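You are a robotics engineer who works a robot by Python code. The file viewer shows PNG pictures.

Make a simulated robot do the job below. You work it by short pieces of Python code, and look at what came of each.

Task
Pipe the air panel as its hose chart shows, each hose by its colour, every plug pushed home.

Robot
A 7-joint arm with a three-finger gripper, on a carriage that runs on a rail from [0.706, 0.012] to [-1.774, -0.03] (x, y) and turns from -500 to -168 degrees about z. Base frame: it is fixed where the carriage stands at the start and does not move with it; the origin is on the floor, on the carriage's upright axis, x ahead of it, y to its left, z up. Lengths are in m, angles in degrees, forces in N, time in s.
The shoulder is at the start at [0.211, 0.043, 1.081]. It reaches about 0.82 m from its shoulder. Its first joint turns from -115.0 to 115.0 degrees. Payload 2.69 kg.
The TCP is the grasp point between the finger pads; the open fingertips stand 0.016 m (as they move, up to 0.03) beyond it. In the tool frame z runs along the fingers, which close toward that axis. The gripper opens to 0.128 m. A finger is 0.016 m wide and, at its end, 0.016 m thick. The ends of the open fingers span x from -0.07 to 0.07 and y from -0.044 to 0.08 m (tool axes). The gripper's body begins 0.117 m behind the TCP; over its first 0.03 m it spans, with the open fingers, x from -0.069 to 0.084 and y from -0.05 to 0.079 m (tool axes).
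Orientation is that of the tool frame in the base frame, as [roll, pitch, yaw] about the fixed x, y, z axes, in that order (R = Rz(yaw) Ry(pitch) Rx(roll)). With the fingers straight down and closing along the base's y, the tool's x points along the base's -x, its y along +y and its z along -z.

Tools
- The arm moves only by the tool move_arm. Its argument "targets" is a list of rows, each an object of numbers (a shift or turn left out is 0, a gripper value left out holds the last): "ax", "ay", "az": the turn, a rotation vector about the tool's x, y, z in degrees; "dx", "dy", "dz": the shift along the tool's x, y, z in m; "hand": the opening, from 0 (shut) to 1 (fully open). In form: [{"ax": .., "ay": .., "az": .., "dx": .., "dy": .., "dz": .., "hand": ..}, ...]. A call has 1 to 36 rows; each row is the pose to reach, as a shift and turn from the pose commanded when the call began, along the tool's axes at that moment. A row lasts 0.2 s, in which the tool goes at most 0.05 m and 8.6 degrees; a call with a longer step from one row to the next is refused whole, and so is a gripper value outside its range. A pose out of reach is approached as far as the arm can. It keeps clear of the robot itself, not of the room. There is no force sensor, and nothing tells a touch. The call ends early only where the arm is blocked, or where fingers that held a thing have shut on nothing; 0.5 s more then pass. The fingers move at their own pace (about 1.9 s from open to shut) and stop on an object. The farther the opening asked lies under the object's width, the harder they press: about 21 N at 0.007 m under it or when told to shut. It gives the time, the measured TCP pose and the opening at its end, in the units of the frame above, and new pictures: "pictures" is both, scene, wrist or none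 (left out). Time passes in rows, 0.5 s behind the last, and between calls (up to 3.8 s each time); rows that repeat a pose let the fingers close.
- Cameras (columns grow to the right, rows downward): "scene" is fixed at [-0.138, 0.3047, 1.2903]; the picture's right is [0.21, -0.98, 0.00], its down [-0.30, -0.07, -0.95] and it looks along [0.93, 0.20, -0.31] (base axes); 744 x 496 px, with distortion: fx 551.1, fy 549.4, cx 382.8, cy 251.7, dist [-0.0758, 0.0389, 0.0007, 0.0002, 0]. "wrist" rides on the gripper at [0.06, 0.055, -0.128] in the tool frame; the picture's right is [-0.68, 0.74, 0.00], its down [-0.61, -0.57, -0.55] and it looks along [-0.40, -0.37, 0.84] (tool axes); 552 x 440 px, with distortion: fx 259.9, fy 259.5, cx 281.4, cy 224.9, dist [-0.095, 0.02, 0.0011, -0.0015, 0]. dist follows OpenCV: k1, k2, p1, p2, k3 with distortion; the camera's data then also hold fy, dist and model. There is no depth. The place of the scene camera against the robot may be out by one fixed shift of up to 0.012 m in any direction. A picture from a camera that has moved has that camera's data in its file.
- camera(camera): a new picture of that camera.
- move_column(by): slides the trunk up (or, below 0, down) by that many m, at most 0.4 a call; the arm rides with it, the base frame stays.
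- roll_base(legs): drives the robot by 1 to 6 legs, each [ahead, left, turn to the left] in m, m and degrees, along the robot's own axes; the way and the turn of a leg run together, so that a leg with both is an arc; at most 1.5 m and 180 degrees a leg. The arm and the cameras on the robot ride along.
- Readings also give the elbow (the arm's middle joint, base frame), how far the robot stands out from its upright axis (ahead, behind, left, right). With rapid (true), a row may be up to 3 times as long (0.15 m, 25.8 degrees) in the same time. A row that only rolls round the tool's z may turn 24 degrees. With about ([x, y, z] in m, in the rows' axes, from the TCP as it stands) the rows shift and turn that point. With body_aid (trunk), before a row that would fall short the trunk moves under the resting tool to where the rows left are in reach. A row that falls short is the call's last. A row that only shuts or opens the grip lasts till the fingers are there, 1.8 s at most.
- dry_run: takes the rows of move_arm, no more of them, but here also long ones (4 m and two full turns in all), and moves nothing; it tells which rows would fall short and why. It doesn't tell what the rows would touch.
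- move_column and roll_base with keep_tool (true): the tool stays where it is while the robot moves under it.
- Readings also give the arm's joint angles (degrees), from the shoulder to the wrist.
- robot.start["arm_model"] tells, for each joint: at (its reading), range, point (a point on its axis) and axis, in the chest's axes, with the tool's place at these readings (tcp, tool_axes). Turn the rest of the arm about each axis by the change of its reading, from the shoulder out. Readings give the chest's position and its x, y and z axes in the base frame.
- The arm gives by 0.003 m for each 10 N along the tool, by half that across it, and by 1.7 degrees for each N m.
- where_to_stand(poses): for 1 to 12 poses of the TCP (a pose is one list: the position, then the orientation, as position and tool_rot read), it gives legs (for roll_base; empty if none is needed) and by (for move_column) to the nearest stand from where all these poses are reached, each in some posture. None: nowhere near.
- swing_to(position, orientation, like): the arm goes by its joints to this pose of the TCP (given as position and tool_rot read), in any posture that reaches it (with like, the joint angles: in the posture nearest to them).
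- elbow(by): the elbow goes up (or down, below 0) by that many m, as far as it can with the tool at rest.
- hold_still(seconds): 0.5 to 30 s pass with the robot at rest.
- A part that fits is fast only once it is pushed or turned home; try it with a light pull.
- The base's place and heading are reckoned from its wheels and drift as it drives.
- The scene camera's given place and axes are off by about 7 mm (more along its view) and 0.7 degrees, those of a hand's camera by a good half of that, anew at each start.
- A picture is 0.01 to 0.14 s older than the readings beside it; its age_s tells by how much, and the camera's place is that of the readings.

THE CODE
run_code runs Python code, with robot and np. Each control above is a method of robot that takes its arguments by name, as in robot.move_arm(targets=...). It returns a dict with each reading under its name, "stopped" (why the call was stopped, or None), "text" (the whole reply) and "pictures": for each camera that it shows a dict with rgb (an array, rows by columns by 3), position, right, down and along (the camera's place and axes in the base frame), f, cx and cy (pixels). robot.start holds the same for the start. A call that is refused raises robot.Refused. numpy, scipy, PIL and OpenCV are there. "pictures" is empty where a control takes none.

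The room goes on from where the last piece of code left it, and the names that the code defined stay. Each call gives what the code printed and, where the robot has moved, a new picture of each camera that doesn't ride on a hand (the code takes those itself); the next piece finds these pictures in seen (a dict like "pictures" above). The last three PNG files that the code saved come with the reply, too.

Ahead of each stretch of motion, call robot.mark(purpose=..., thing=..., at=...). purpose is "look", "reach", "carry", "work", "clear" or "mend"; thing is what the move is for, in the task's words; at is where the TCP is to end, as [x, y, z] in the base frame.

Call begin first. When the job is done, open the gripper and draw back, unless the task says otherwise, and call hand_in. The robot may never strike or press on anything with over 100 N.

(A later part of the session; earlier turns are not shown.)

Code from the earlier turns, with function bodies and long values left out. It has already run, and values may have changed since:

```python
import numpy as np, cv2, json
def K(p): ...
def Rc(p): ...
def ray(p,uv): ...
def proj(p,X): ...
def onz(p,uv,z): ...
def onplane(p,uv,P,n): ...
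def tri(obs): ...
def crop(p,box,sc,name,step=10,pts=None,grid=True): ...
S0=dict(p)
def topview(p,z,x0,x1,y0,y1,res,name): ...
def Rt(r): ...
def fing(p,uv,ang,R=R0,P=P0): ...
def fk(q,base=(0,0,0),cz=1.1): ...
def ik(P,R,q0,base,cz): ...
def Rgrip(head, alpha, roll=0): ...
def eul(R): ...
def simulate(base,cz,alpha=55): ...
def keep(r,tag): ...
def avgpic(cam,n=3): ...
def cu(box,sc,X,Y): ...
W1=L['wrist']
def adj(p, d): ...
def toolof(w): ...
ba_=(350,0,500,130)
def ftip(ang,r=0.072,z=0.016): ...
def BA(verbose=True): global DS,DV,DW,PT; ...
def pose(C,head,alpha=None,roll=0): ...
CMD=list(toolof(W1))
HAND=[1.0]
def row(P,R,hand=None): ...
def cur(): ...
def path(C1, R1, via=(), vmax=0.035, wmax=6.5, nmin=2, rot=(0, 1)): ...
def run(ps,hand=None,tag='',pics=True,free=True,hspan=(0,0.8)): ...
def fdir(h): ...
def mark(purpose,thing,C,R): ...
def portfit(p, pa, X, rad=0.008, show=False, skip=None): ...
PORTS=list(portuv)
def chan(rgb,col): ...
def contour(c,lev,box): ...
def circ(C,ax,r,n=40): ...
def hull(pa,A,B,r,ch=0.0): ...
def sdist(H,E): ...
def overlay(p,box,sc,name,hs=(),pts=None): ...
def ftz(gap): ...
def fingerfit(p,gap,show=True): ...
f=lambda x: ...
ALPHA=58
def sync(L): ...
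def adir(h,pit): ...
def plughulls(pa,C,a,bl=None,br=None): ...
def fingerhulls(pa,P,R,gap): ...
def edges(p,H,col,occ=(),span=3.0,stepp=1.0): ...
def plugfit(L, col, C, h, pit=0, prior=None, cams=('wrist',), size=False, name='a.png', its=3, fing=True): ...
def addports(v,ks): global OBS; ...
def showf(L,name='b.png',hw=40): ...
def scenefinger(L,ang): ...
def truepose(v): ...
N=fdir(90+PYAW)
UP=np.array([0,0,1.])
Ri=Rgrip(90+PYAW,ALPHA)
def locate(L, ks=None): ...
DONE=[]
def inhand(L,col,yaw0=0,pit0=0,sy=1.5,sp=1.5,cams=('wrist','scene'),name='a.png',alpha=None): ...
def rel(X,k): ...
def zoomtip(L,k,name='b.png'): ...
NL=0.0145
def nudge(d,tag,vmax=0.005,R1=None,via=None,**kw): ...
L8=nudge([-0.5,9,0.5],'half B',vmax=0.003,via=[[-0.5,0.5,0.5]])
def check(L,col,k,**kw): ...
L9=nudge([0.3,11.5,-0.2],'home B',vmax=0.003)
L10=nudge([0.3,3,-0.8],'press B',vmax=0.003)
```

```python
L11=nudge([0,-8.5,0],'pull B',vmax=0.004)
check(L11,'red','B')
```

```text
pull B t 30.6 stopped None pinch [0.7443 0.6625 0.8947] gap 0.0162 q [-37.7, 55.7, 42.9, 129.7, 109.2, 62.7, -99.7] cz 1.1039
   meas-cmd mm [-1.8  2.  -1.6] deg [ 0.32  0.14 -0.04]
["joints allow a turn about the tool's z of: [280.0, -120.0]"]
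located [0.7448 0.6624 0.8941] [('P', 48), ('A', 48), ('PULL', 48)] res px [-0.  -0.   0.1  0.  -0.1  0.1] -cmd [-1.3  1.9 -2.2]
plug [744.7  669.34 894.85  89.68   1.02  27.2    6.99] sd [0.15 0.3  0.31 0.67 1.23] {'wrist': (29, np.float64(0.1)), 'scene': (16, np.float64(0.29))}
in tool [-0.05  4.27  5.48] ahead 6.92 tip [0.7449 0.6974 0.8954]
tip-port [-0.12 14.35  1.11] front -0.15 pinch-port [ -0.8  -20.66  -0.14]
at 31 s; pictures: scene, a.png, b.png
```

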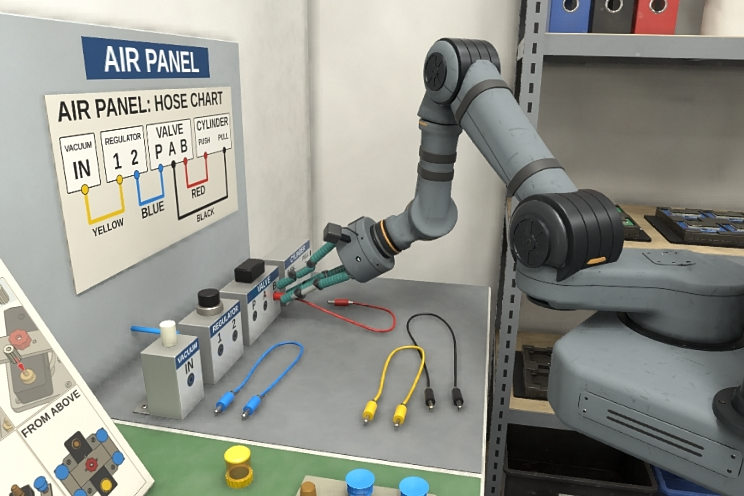

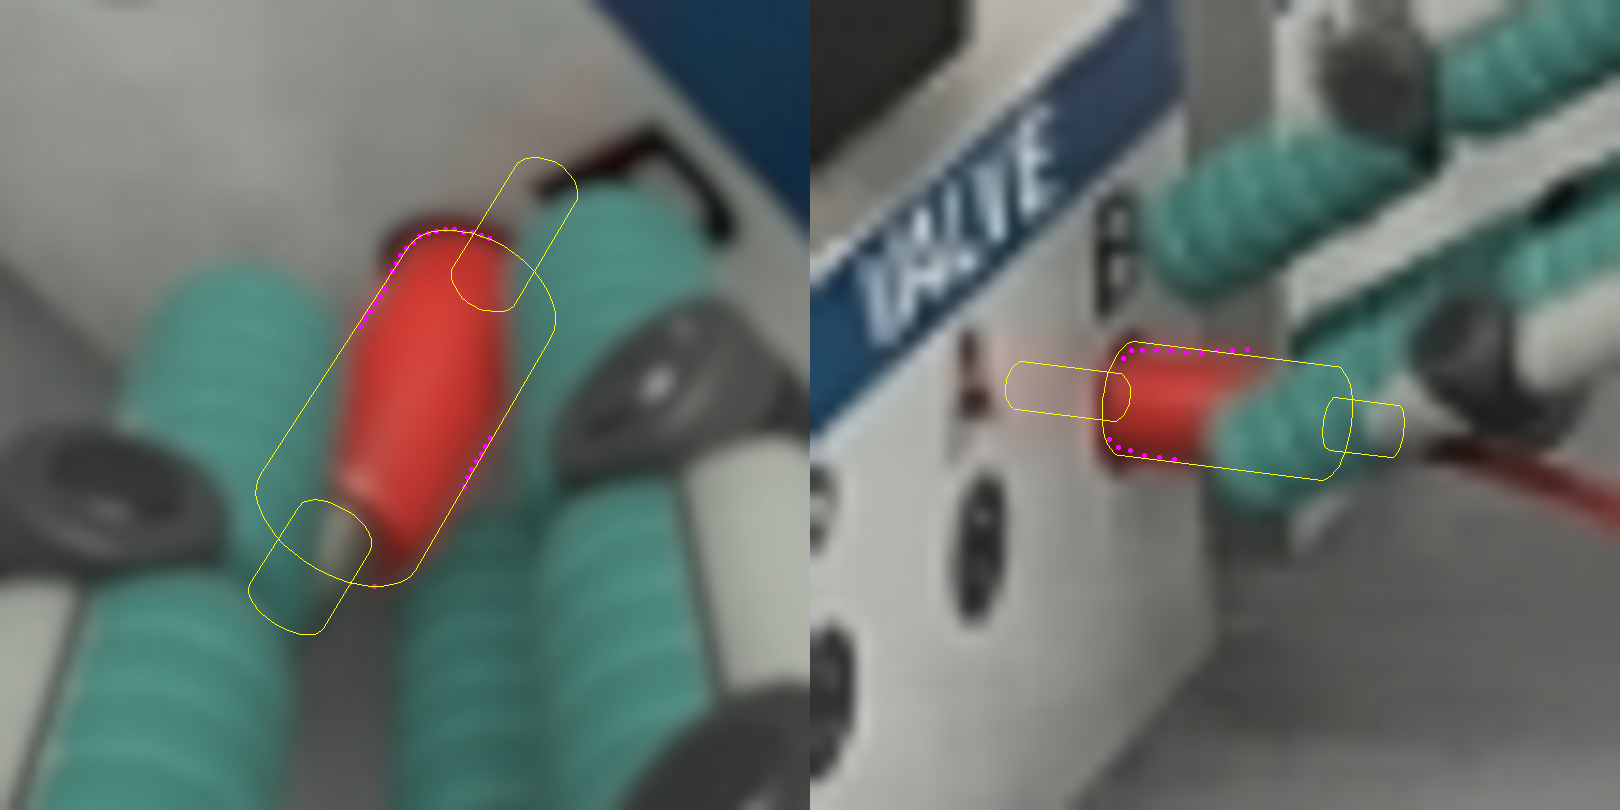

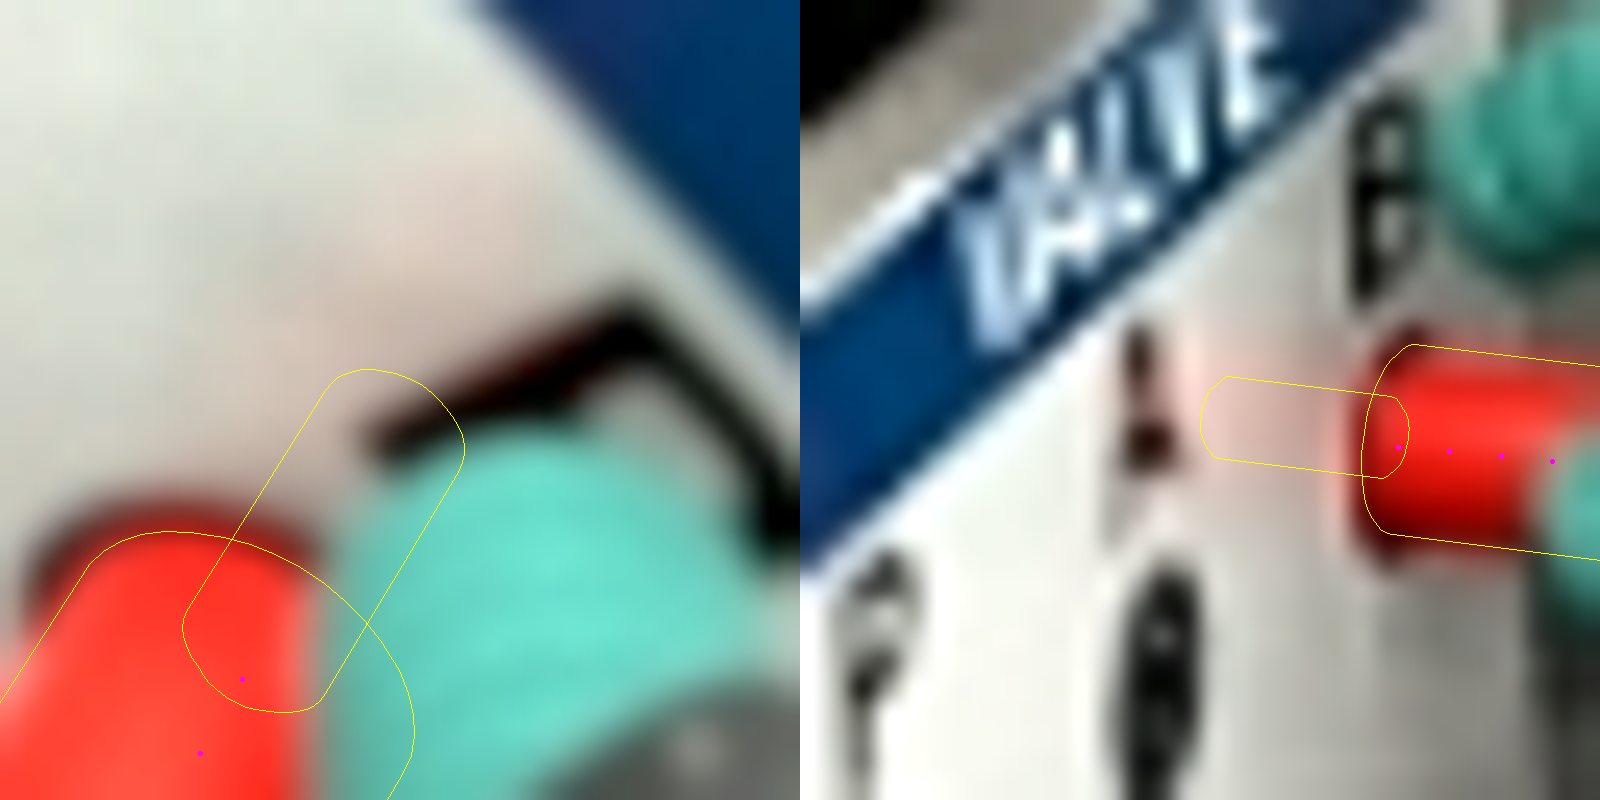

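```python
DONE.append('B');ZP=0.8562
CMD[0]=CMD[0]+[-0.001,0.0002,-0.001]
flat=lambda x:[(x[2]-ZP*1e3)/0.01,x[4]/0.01]
x=plugfit(L11,'red',PT['r2'],95.6,prior=flat,cams=('scene',),name=None)
def leave(G,Rg,tag,thing,over=0.016,back=0.008,via=None,rot=(0,1),hand=0.26,vmax=0.03):
    C,R=cur();mark('clear',thing,C-N*0.025+UP*0.018,R)
    p0=(CMD[0].copy(),CMD[1].copy());C1=C-N*0.025+UP*0.018
    ps=path(C1,R,vmax=0.016);run([p0]+ps,hand=[0.205]*(len(ps)+1),tag='let go',pics=False)
    f=Rg[:,2]*[1,1,0];f/=np.linalg.norm(f);T=G+UP*over-f*back
    mark('reach',tag,G,Rg)
    return run(path(T,Rg,via=via if via is not None else [C1-N*0.03+UP*0.015,T+UP*0.05],rot=rot,vmax=vmax),hand=hand,tag=tag)
G=PT['r2']-0.0072*fdir(95.6);Rg=Rgrip(95.6,ALPHA)
if np.linalg.norm(x[:2]/1e3-PT['r2'][:2])<0.004:
    L12=leave(G,Rg,'second red hose plug','red hose plug')
    locate(L12);x=plugfit(L12,'red',PT['r2'],95.6,prior=flat)
    crop(L12['wrist'],(130,0,480,320),4,'b.png',grid=False)
```

```text
plug [832.11 581.85 856.2  107.25  -0.    27.2    6.99] sd [0.61 0.63 0.01 4.64 0.01] {'scene': (30, np.float64(0.39))}
at 31 s; pictures: none, as the robot has not moved
```

```python
a=crop(L11['scene'],(315,280,405,340),12,'a.png');b=crop(S0,(315,280,405,340),12,'b.png')
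crop(L11['wrist'],(0,0,552,440),2,'c.png',grid=False)
```

```text
at 31 s; pictures: a.png, b.png, c.png
```

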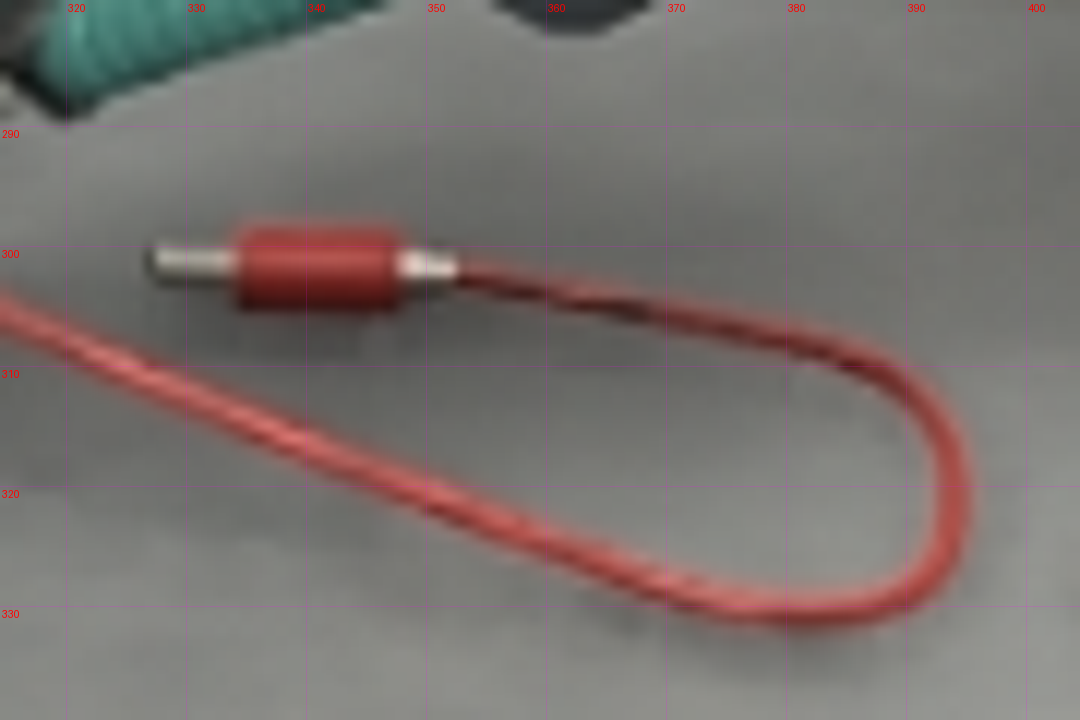

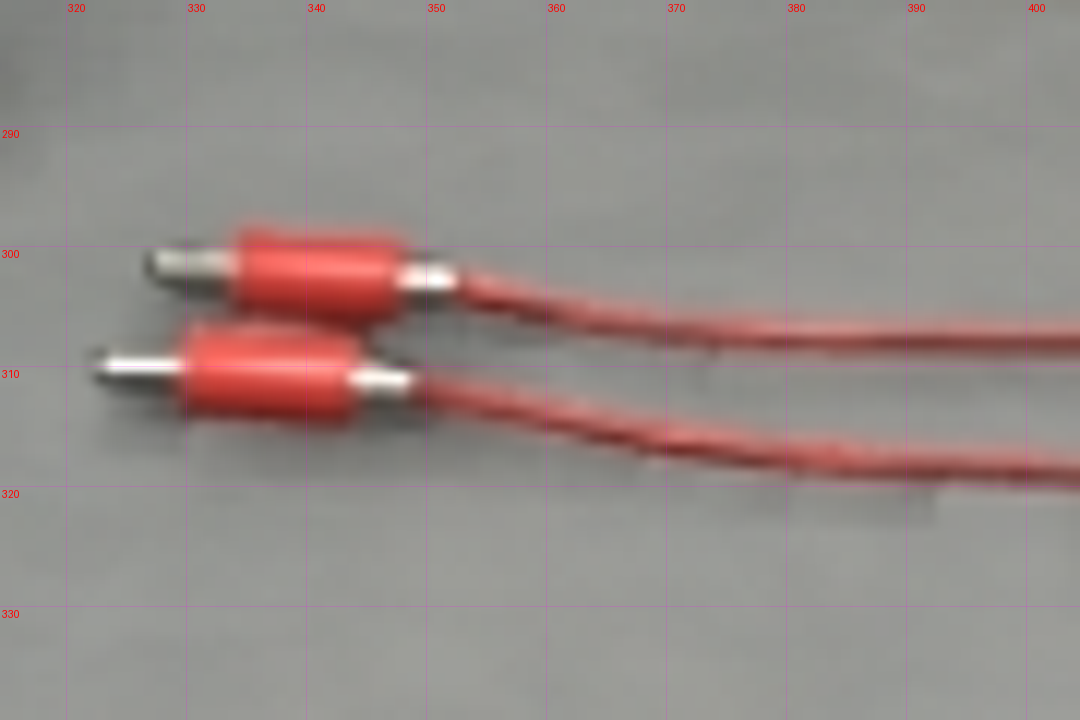

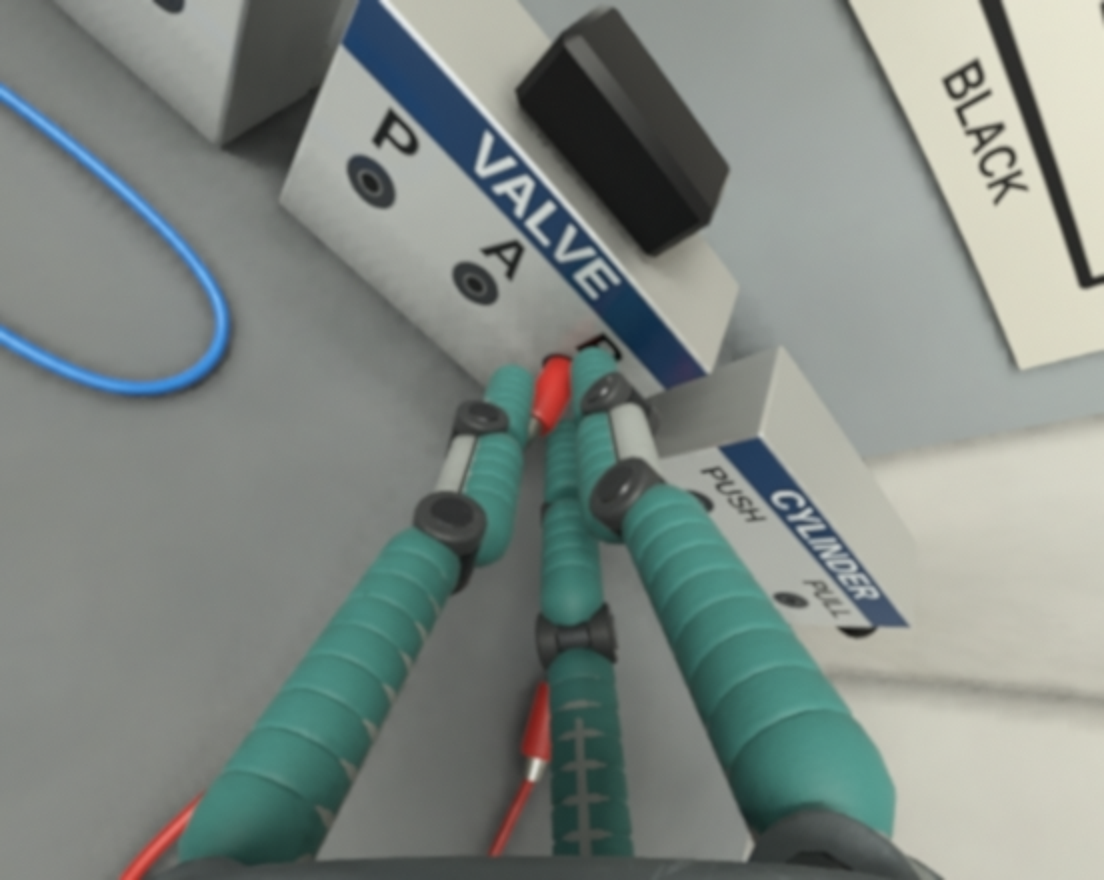

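```python
Cp=np.array([0.8305,0.5817,ZP]);G=Cp-0.0072*fdir(99);Rg=Rgrip(99,ALPHA)
L12=leave(G,Rg,'second red hose plug','red hose plug')
locate(L12);x=plugfit(L12,'red',Cp,99,prior=flat)
crop(L12['wrist'],(130,0,480,320),4,'b.png',grid=False)
```

```text
let go t 33.0 stopped None pinch [0.7434 0.6371 0.9116] gap 0.0264 q [-36.7, 58.2, 37.6, 134.9, 105.7, 62.7, -99.6] cz 1.1039
   meas-cmd mm [-2.2  1.6 -1.6] deg [-0.2  -0.1  -0.04]
["joints allow a turn about the tool's z of: [280.0, -120.0]"]
second red hose plug t 34.9 stopped None pinch [0.8316 0.5668 0.8708] gap 0.0325 q [-17.0, 56.6, 48.7, 124.3, 77.3, 67.2, -99.7] cz 1.104
   meas-cmd mm [-1.   0.  -1.5] deg [0.21 0.46 0.15]
["joints allow a turn about the tool's z of: [280.0, -130.0]"]
located [0.8327 0.5676 0.8711] [('PUSH', 48), ('PULL', 48)] res px [ 0. -0. -0.  0.] -cmd [-0.   0.8 -1.3]
plug [830.15 581.67 856.2  100.1   -0.    27.2    6.98] sd [0.05 0.11 0.01 0.42 0.01] {'wrist': (71, np.float64(0.11))}
at 35 s; pictures: scene, a.png, b.png
```

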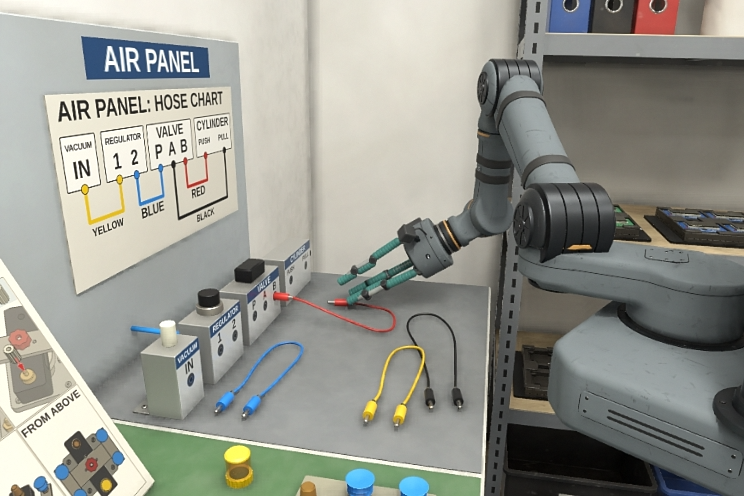

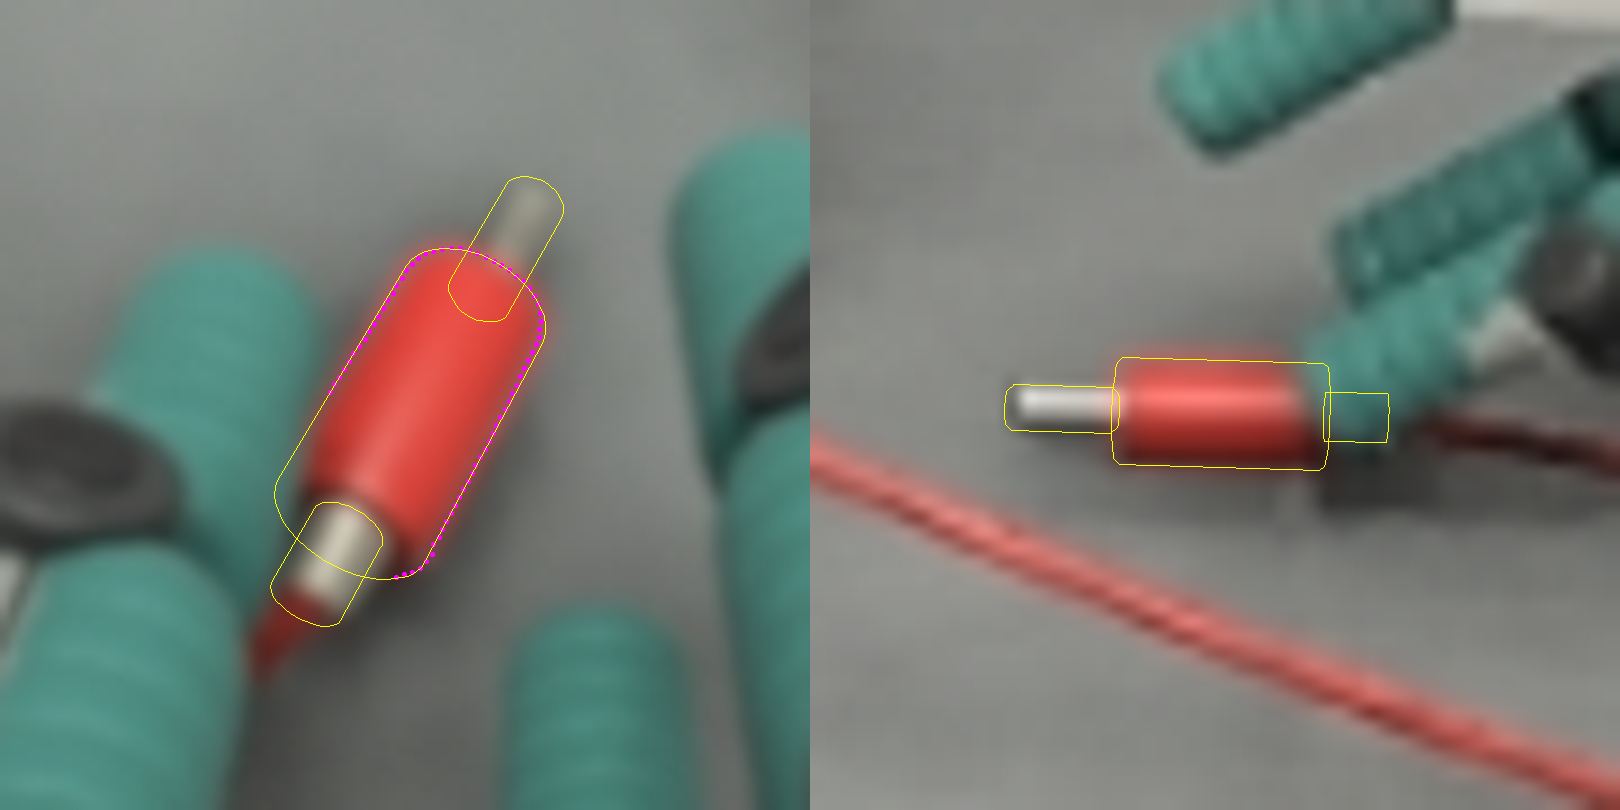

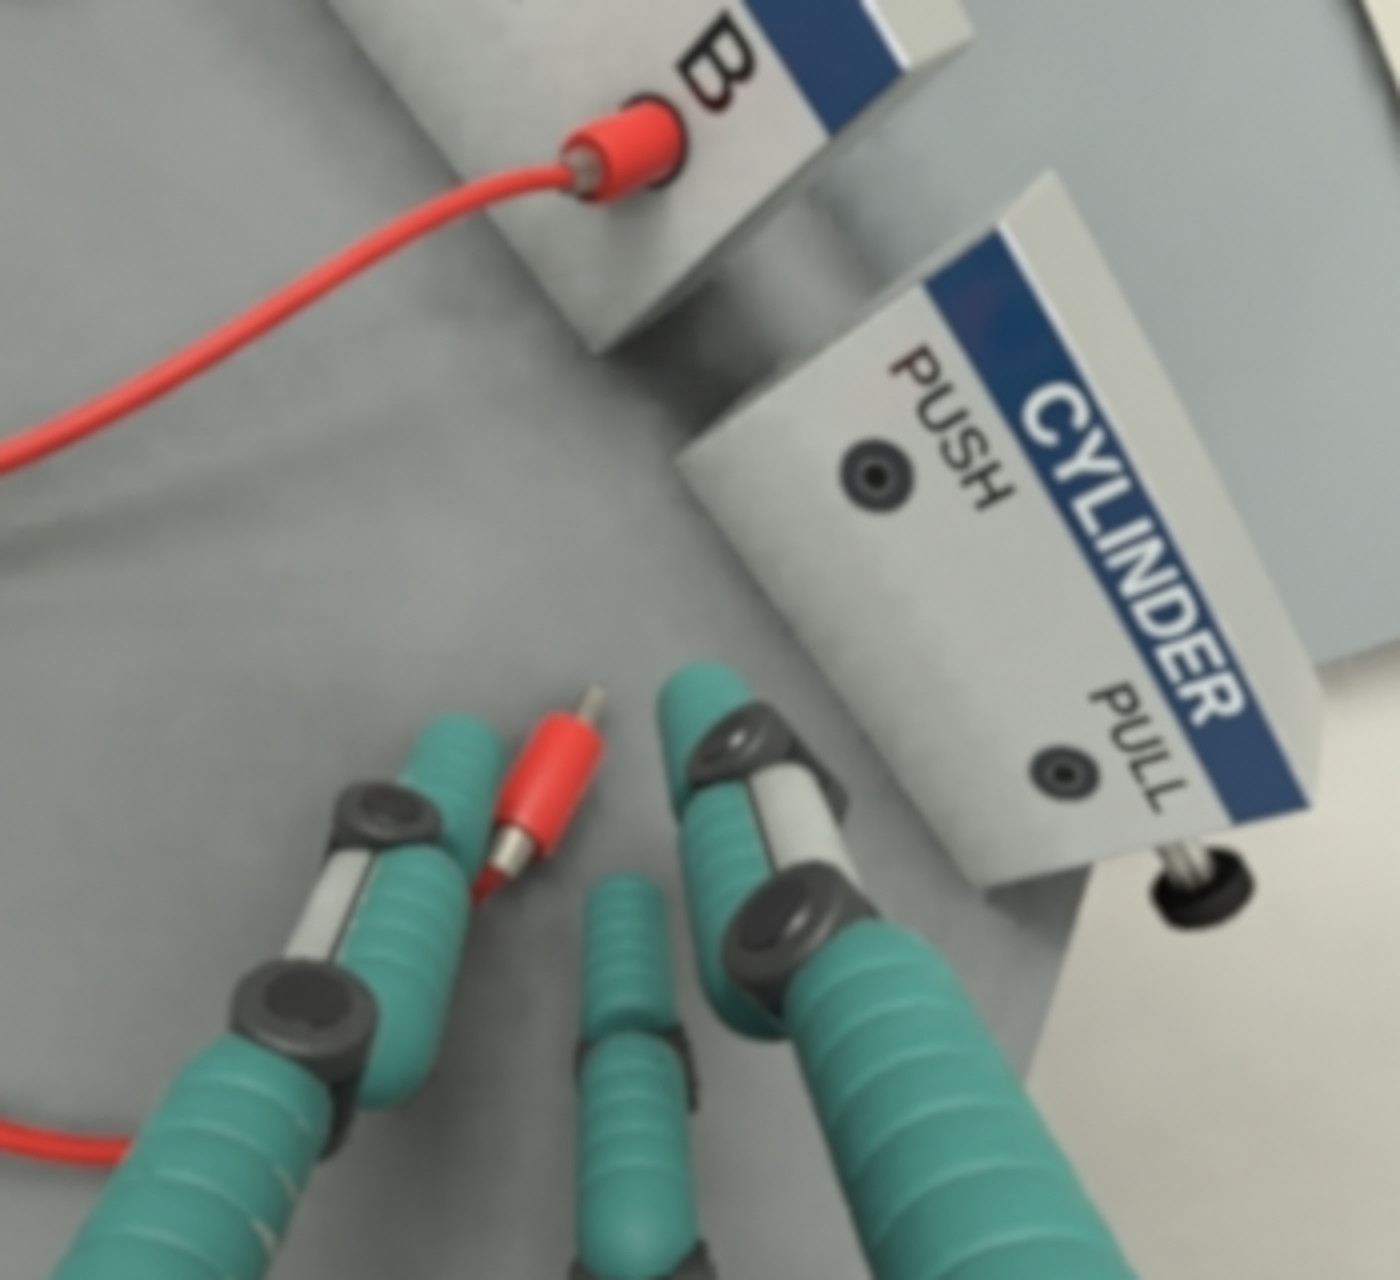

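```python
def grab(L,x,thing,roll=0,dyaw=0,alpha=None,dz=0.0001,ahead=0.0070):
    sync(L);G=x[:3]/1e3-ahead*fdir(x[3])+UP*dz;Rg=Rgrip(x[3]+dyaw,alpha or ALPHA,roll)
    mark('reach',thing,G,Rg)
    ps=path(G,Rg,via=[G+UP*0.008],vmax=0.007);n=len(ps)
    hs=[HAND[0]+(0.183-HAND[0])*min(1,(i+1)/n/0.55) for i in range(n)]
    return run(ps+[ps[-1]],hand=hs+[0.0],tag='grip')
L13=grab(L12,x,'second red hose plug')
locate(L13);x=inhand(L13,'red',sp=0.3)
```

```text
grip t 41.0 stopped None pinch [0.8303 0.5746 0.8563] gap 0.0163 q [-17.6, 55.8, 51.3, 122.1, 78.5, 66.3, -100.4] cz 1.1039
   meas-cmd mm [-1.1 -0.   0.1] deg [-0.41 -0.11 -0.03]
["joints allow a turn about the tool's z of: [280.0, -130.0]"]
located [0.8311 0.5742 0.8563] [('PUSH', 48), ('PULL', 48)] res px [ 0.  -0.  -0.   0.1] -cmd [-0.3 -0.5  0.1]
plug [829.85 581.08 857.    99.13  -0.42  27.2    6.99] sd [0.11 0.35 0.32 0.6  0.3 ] {'wrist': (29, np.float64(0.09)), 'scene': (17, np.float64(0.31))}
in tool [0.05 4.4  5.55] ahead 7.03 tip [0.8254 0.6088 0.8568]
at 42 s; pictures: scene, a.png
```

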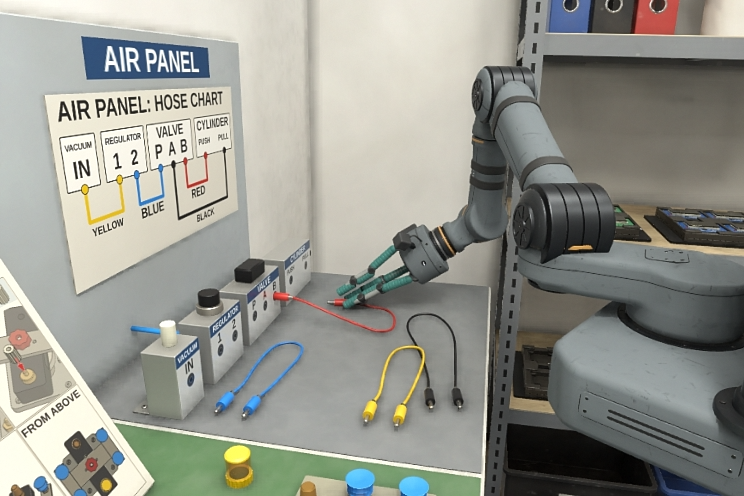

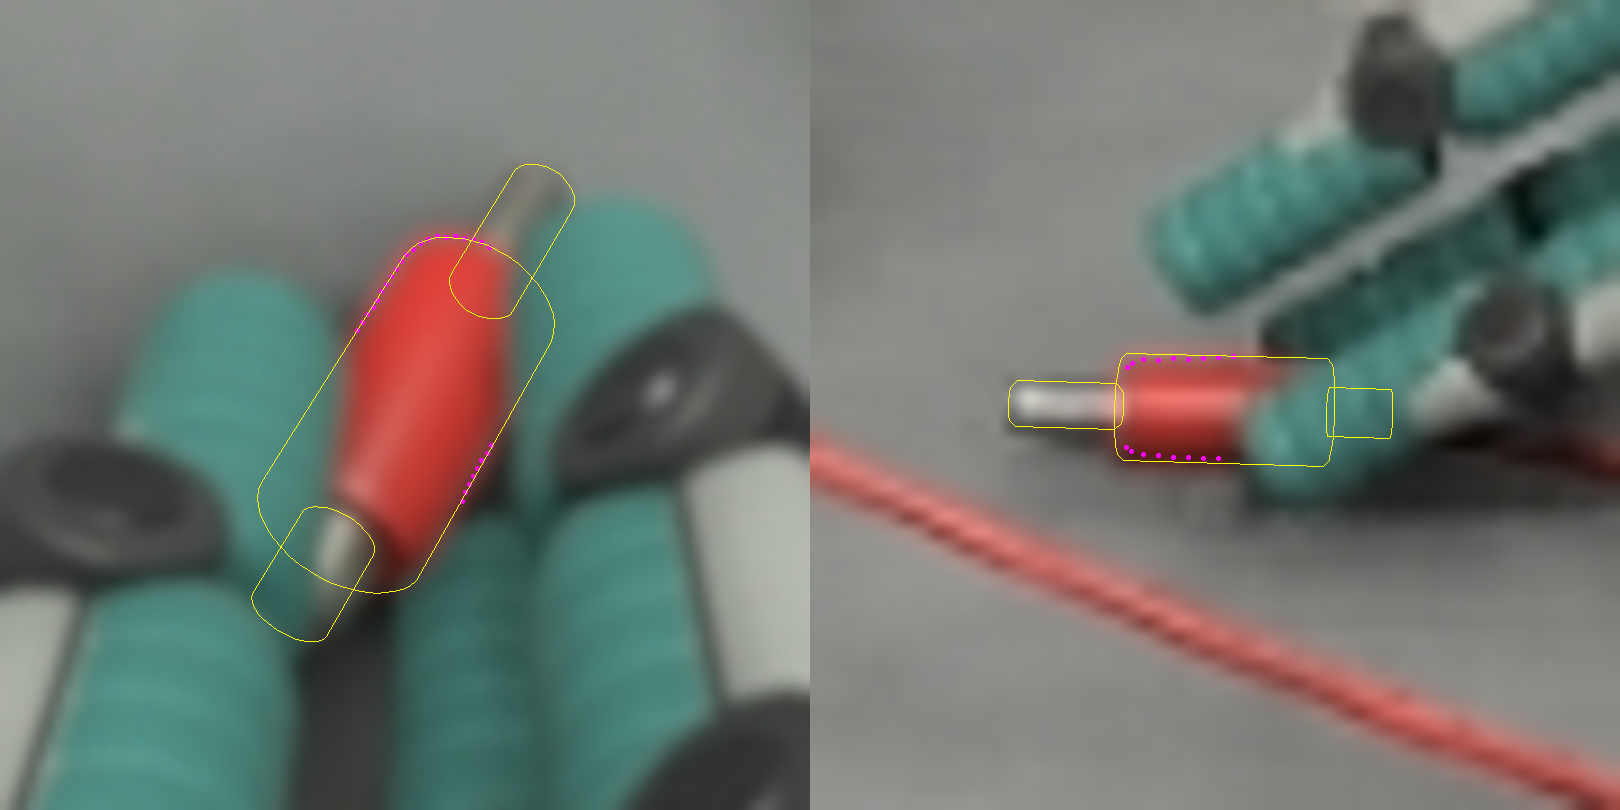

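```python
C,R=cur();C1=PT['PUSH']-N*(0.035+0.008)+UP*0.0018
mark('carry','red hose plug to cylinder PUSH',C1,Ri)
L14=run(path(C1,Ri,via=[C+[0,0,0.04]],vmax=0.018),tag='before PUSH')
locate(L14);x=inhand(L14,'red',sp=0.7);print('tip-port',rel(L14['tip'],'PUSH'),'pinch-port',rel(L14['C'],'PUSH'));zoomtip(L14,'PUSH')
```

```text
before PUSH t 43.6 stopped None pinch [0.8297 0.6407 0.8953] gap 0.0163 q [-26.5, 53.7, 44.5, 121.6, 96.1, 60.2, -91.4] cz 1.1039
   meas-cmd mm [-1.2 -0.8 -0.7] deg [-0.16 -0.43  0.03]
["joints allow a turn about the tool's z of: [270.0, -150.0]"]
located [0.8301 0.6403 0.8955] [('A', 48), ('PUSH', 37), ('PULL', 48)] res px [-0.   0.   0.1 -0.  -0.  -0. ] -cmd [-0.8 -1.2 -0.5]
plug [830.01 647.59 895.75  89.47  -0.08  27.2    6.99] sd [0.16 0.32 0.33 0.58 0.66] {'wrist': (30, np.float64(0.09)), 'scene': (15, np.float64(0.38))}
in tool [-0.06  4.1   6.01] ahead 7.27 tip [0.8303 0.6757 0.8957]
tip-port [ 0.07 -8.88  1.45] pinch-port [ -0.72 -44.23   1.21]
at 44 s; pictures: scene, a.png, b.png
```

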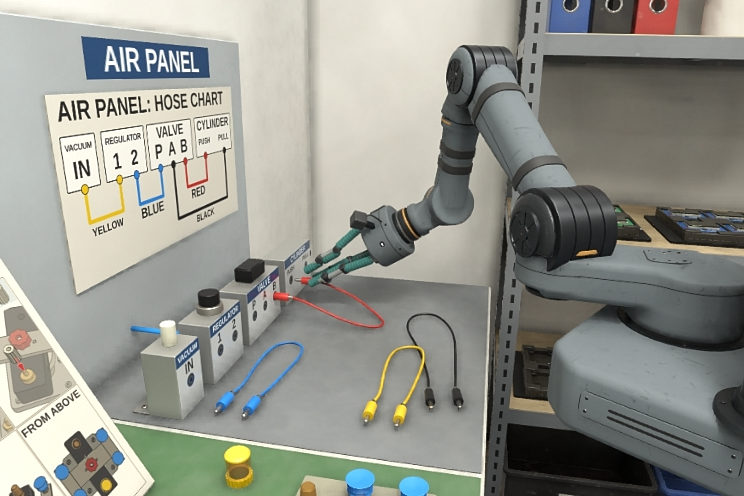

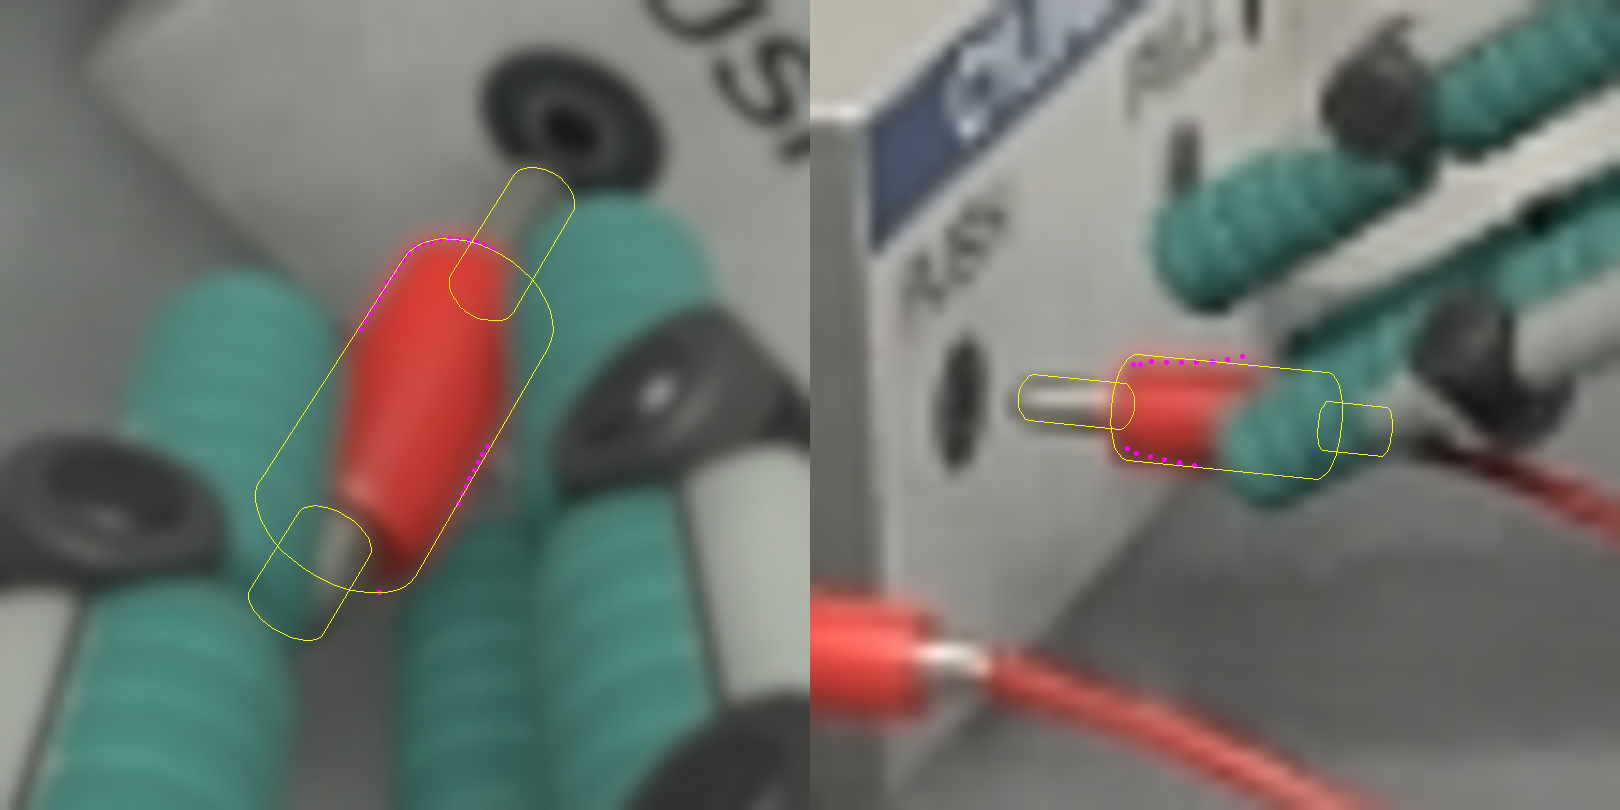

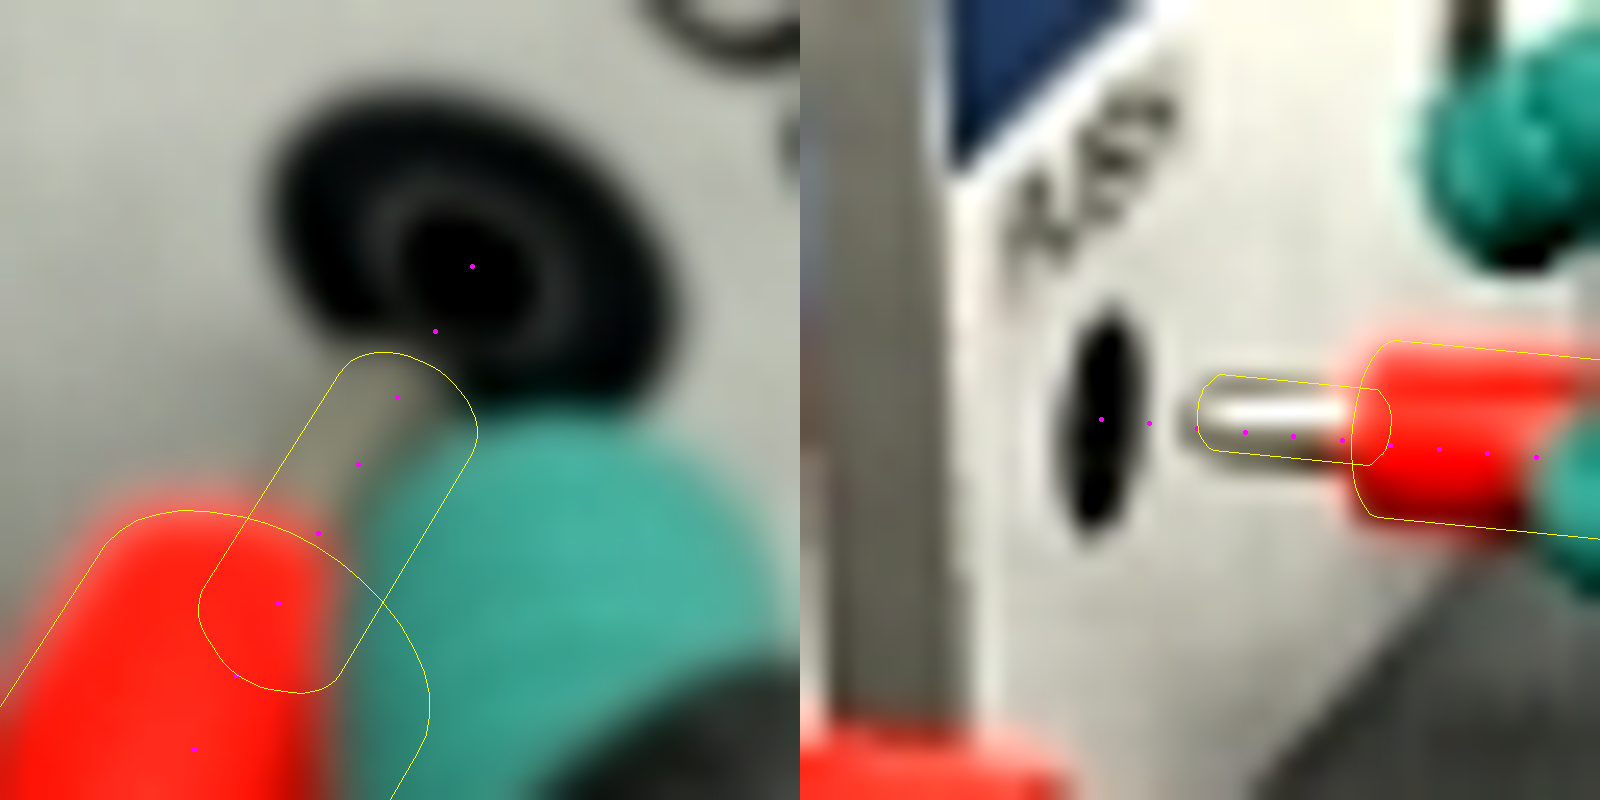

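```python
def insert(L,col,k,thing,dx,dz,over=7.7,**kw):
    d=-rel(L['tip'],k)[1];y0=rel(L['C'],k)[1];C,R=cur()
    mark('work',thing,L['C']+N*(d/1e3+NL),R)
    La=nudge([dx,d+7.5,dz],'enter '+k,vmax=0.004,via=[[dx,0.5,dz],[dx,2,dz]])
    locate(La,[q for q in PORTS if q not in DONE and q!=k]);depth=rel(La['C'],k)[1]-y0-d;print('depth',round(depth,1))
    if depth<3:
        check(La,col,k,**kw);print('NOT IN');return La
    Lb=nudge([0,NL*1e3-7.5+over,-0.5],'home '+k,vmax=0.004);check(Lb,col,k,**kw);return Lb
L15=insert(L14,'red','PUSH','red hose plug into cylinder PUSH',0.1,-1.0)
```

```text
enter PUSH t 46.0 stopped None pinch [0.8311 0.6561 0.8933] gap 0.0163 q [-26.6, 51.4, 45.4, 118.6, 97.4, 58.4, -88.6] cz 1.1043
   meas-cmd mm [ 0.4 -1.6 -1.6] deg [-0.43 -0.47  0.21]
["joints allow a turn about the tool's z of: [270.0, -160.0]"]
located [0.8304 0.6564 0.8945] [('A', 48), ('PULL', 35)] res px [ 0.  -0.   0.   0.1] -cmd [-0.3 -1.4 -0.5]
depth 7.2
home PUSH t 48.2 stopped None pinch [0.8304 0.6639 0.8947] gap 0.0163 q [-26.6, 49.9, 45.6, 117.0, 98.3, 56.5, -86.2] cz 1.104
   meas-cmd mm [-0.1 -8.4  0.5] deg [-0.96 -0.31 -0.06]
["joints allow a turn about the tool's z of: [270.0, -160.0]"]
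located [0.8304 0.6635 0.8942] [('A', 48)] res px [-0.  0.] -cmd [-0.1 -8.8  0. ]
plug [830.23 671.02 894.79  90.37  -0.04  27.2    6.99] sd [0.16 0.35 0.35 0.69 1.29] {'wrist': (30, np.float64(0.15)), 'scene': (16, np.float64(0.39))}
in tool [0.07 4.59 6.02] ahead 7.55 tip [0.83   0.6991 0.8948]
tip-port [ 0.23 14.56  0.51] front 0.06 pinch-port [  0.02 -21.09  -0.04]
at 49 s; pictures: scene, a.png, b.png
```

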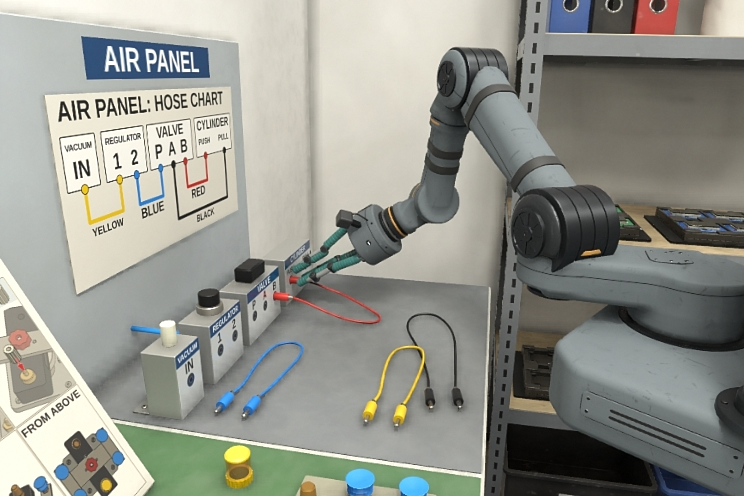

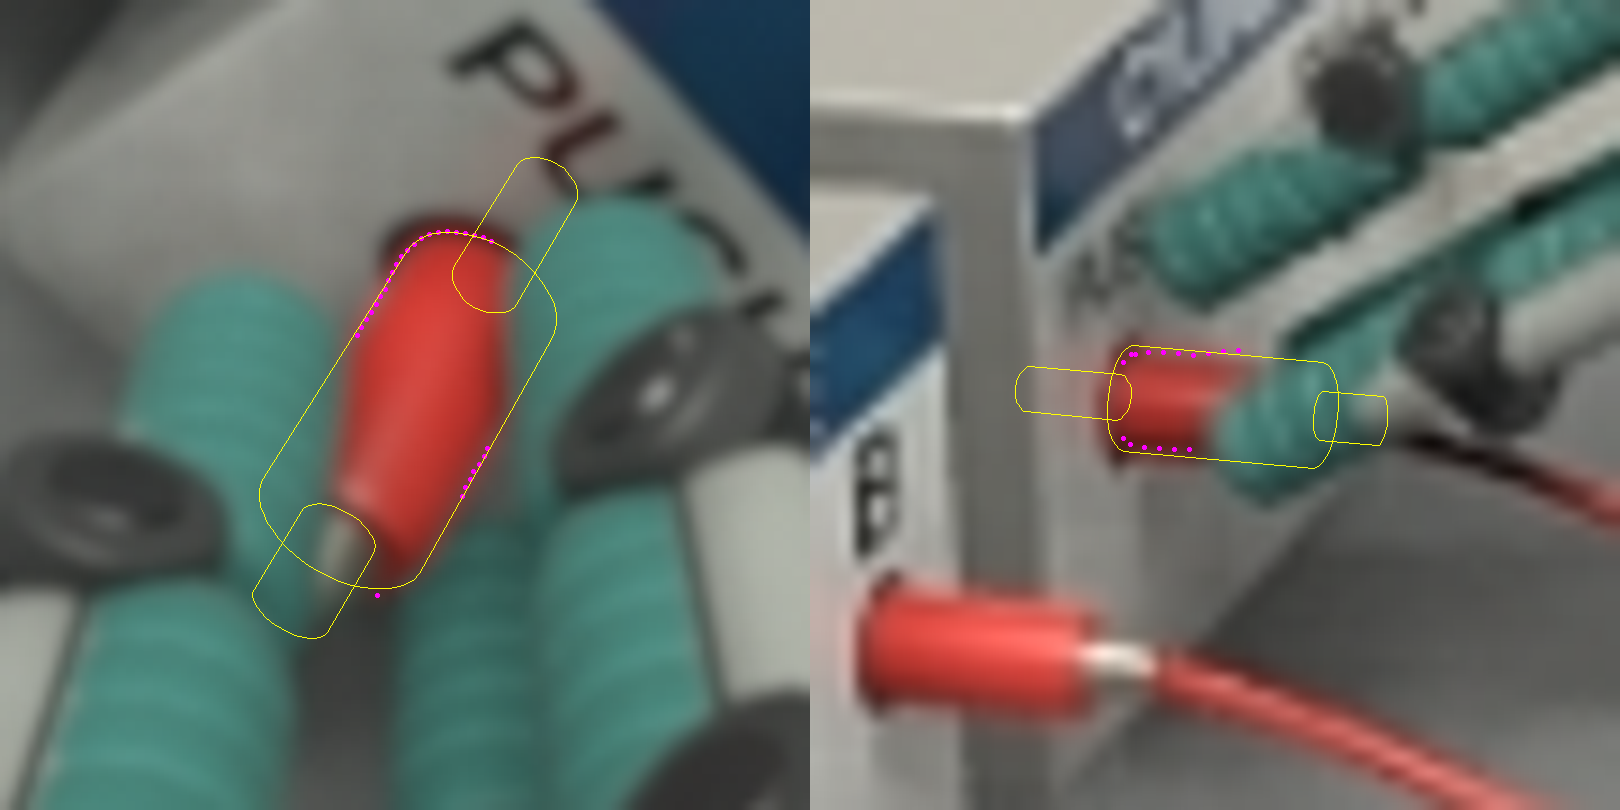

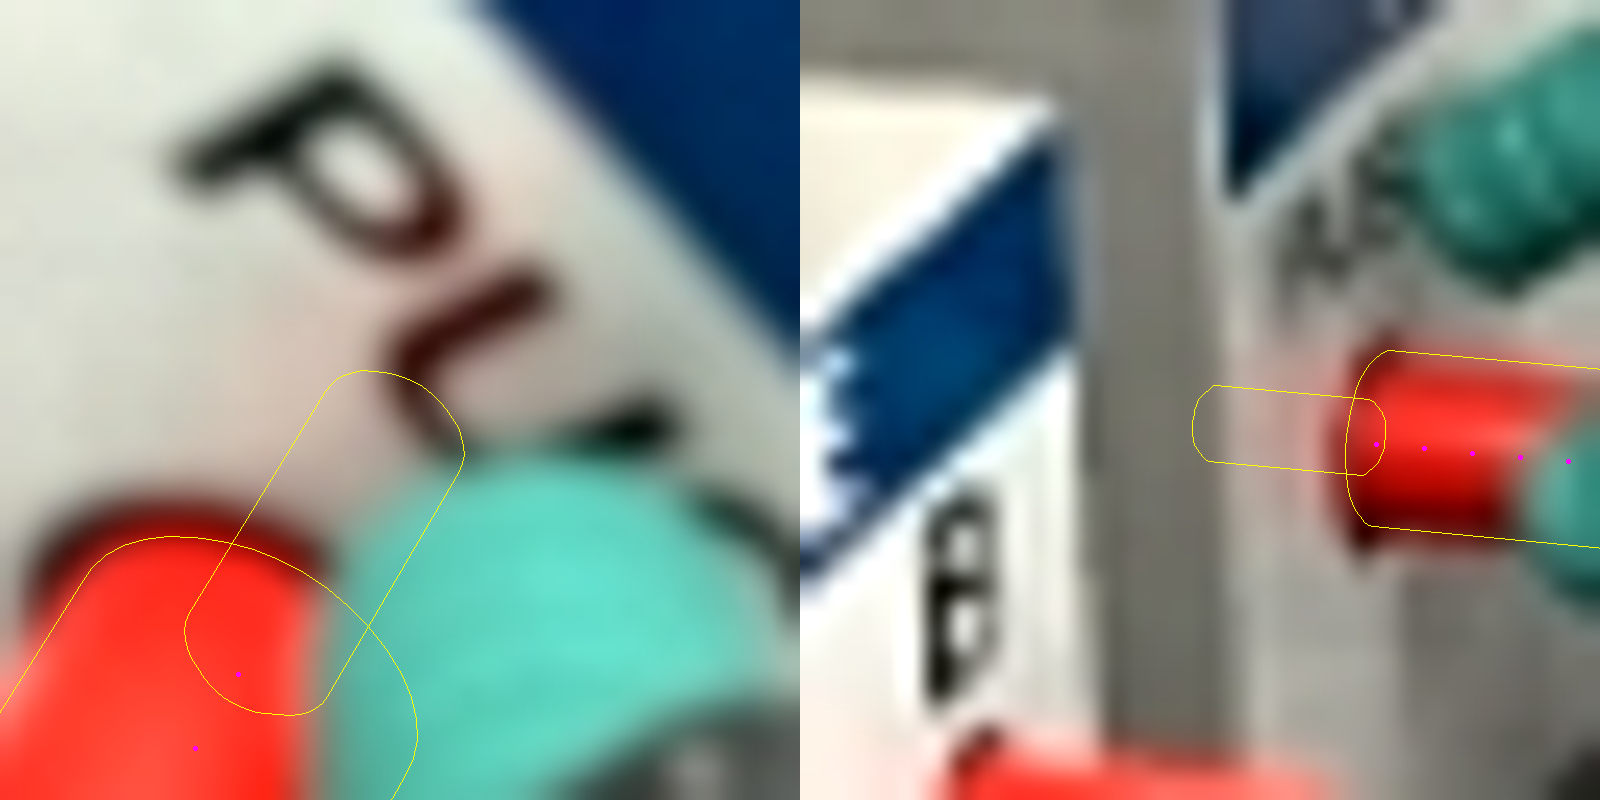

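```python
L16=nudge([0,-10,0],'pull PUSH',vmax=0.004);check(L16,'red','PUSH')
Lw1={'wrist':adj(W1,DV['W1']),'scene':L16['scene']}
XB={}
for k in ('b1','b2'):XB[k]=plugfit(Lw1,'blue',PT[k],181,prior=flat,cams=('wrist','scene'),fing=False,name='c.png')
Wc=adj(Lw1['wrist'],DW)
for a,b in [((378,450),(499,163)),((191,372),(305,72))]:
    A=onz(Wc,cu(ba_,9,*a),ZP);B_=onz(Wc,cu(ba_,9,*b),ZP);print(A,B_,np.degrees(np.arctan2(*(B_-A)[[1,0]]))%360)
```

```text
pull PUSH t 51.8 stopped None pinch [0.8305 0.6641 0.8942] gap 0.0163 q [-26.9, 50.9, 45.8, 117.6, 98.2, 58.0, -88.0] cz 1.1045
   meas-cmd mm [-0.2  1.5 -0.4] deg [-0.06 -0.5   0.01]
["joints allow a turn about the tool's z of: [270.0, -160.0]"]
located [0.8302 0.6636 0.8941] [('A', 48)] res px [-0.  0.] -cmd [-0.5  1.  -0.5]
plug [829.97 670.83 894.76  90.59   0.68  27.2    6.99] sd [0.16 0.35 0.35 0.68 1.27] {'wrist': (31, np.float64(0.1)), 'scene': (15, np.float64(0.4))}
in tool [0.1  4.44 5.74] ahead 7.23 tip [0.8297 0.6989 0.8951]
tip-port [-0.14 14.37  0.83] front -0.13 pinch-port [ -0.22 -20.95  -0.21]
plug [463.38 640.5  856.2  180.43   0.    27.2    7.  ] sd [0.2  0.1  0.01 0.68 0.01] {'wrist': (49, np.float64(0.3)), 'scene': (41, np.float64(0.13))}
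plug [463.61 600.66 856.2  180.61   0.    27.2    7.  ] sd [0.19 0.09 0.01 0.66 0.01] {'wrist': (51, np.float64(0.29)), 'scene': (42, np.float64(0.19))}
[0.4847 0.6403 0.8562] [0.4359 0.6403 0.8562] 179.9315110652471
[0.4846 0.6009 0.8562] [0.4352 0.6006 0.8562] 180.39467263199577
at 53 s; pictures: scene, a.png, b.png, c.png
```

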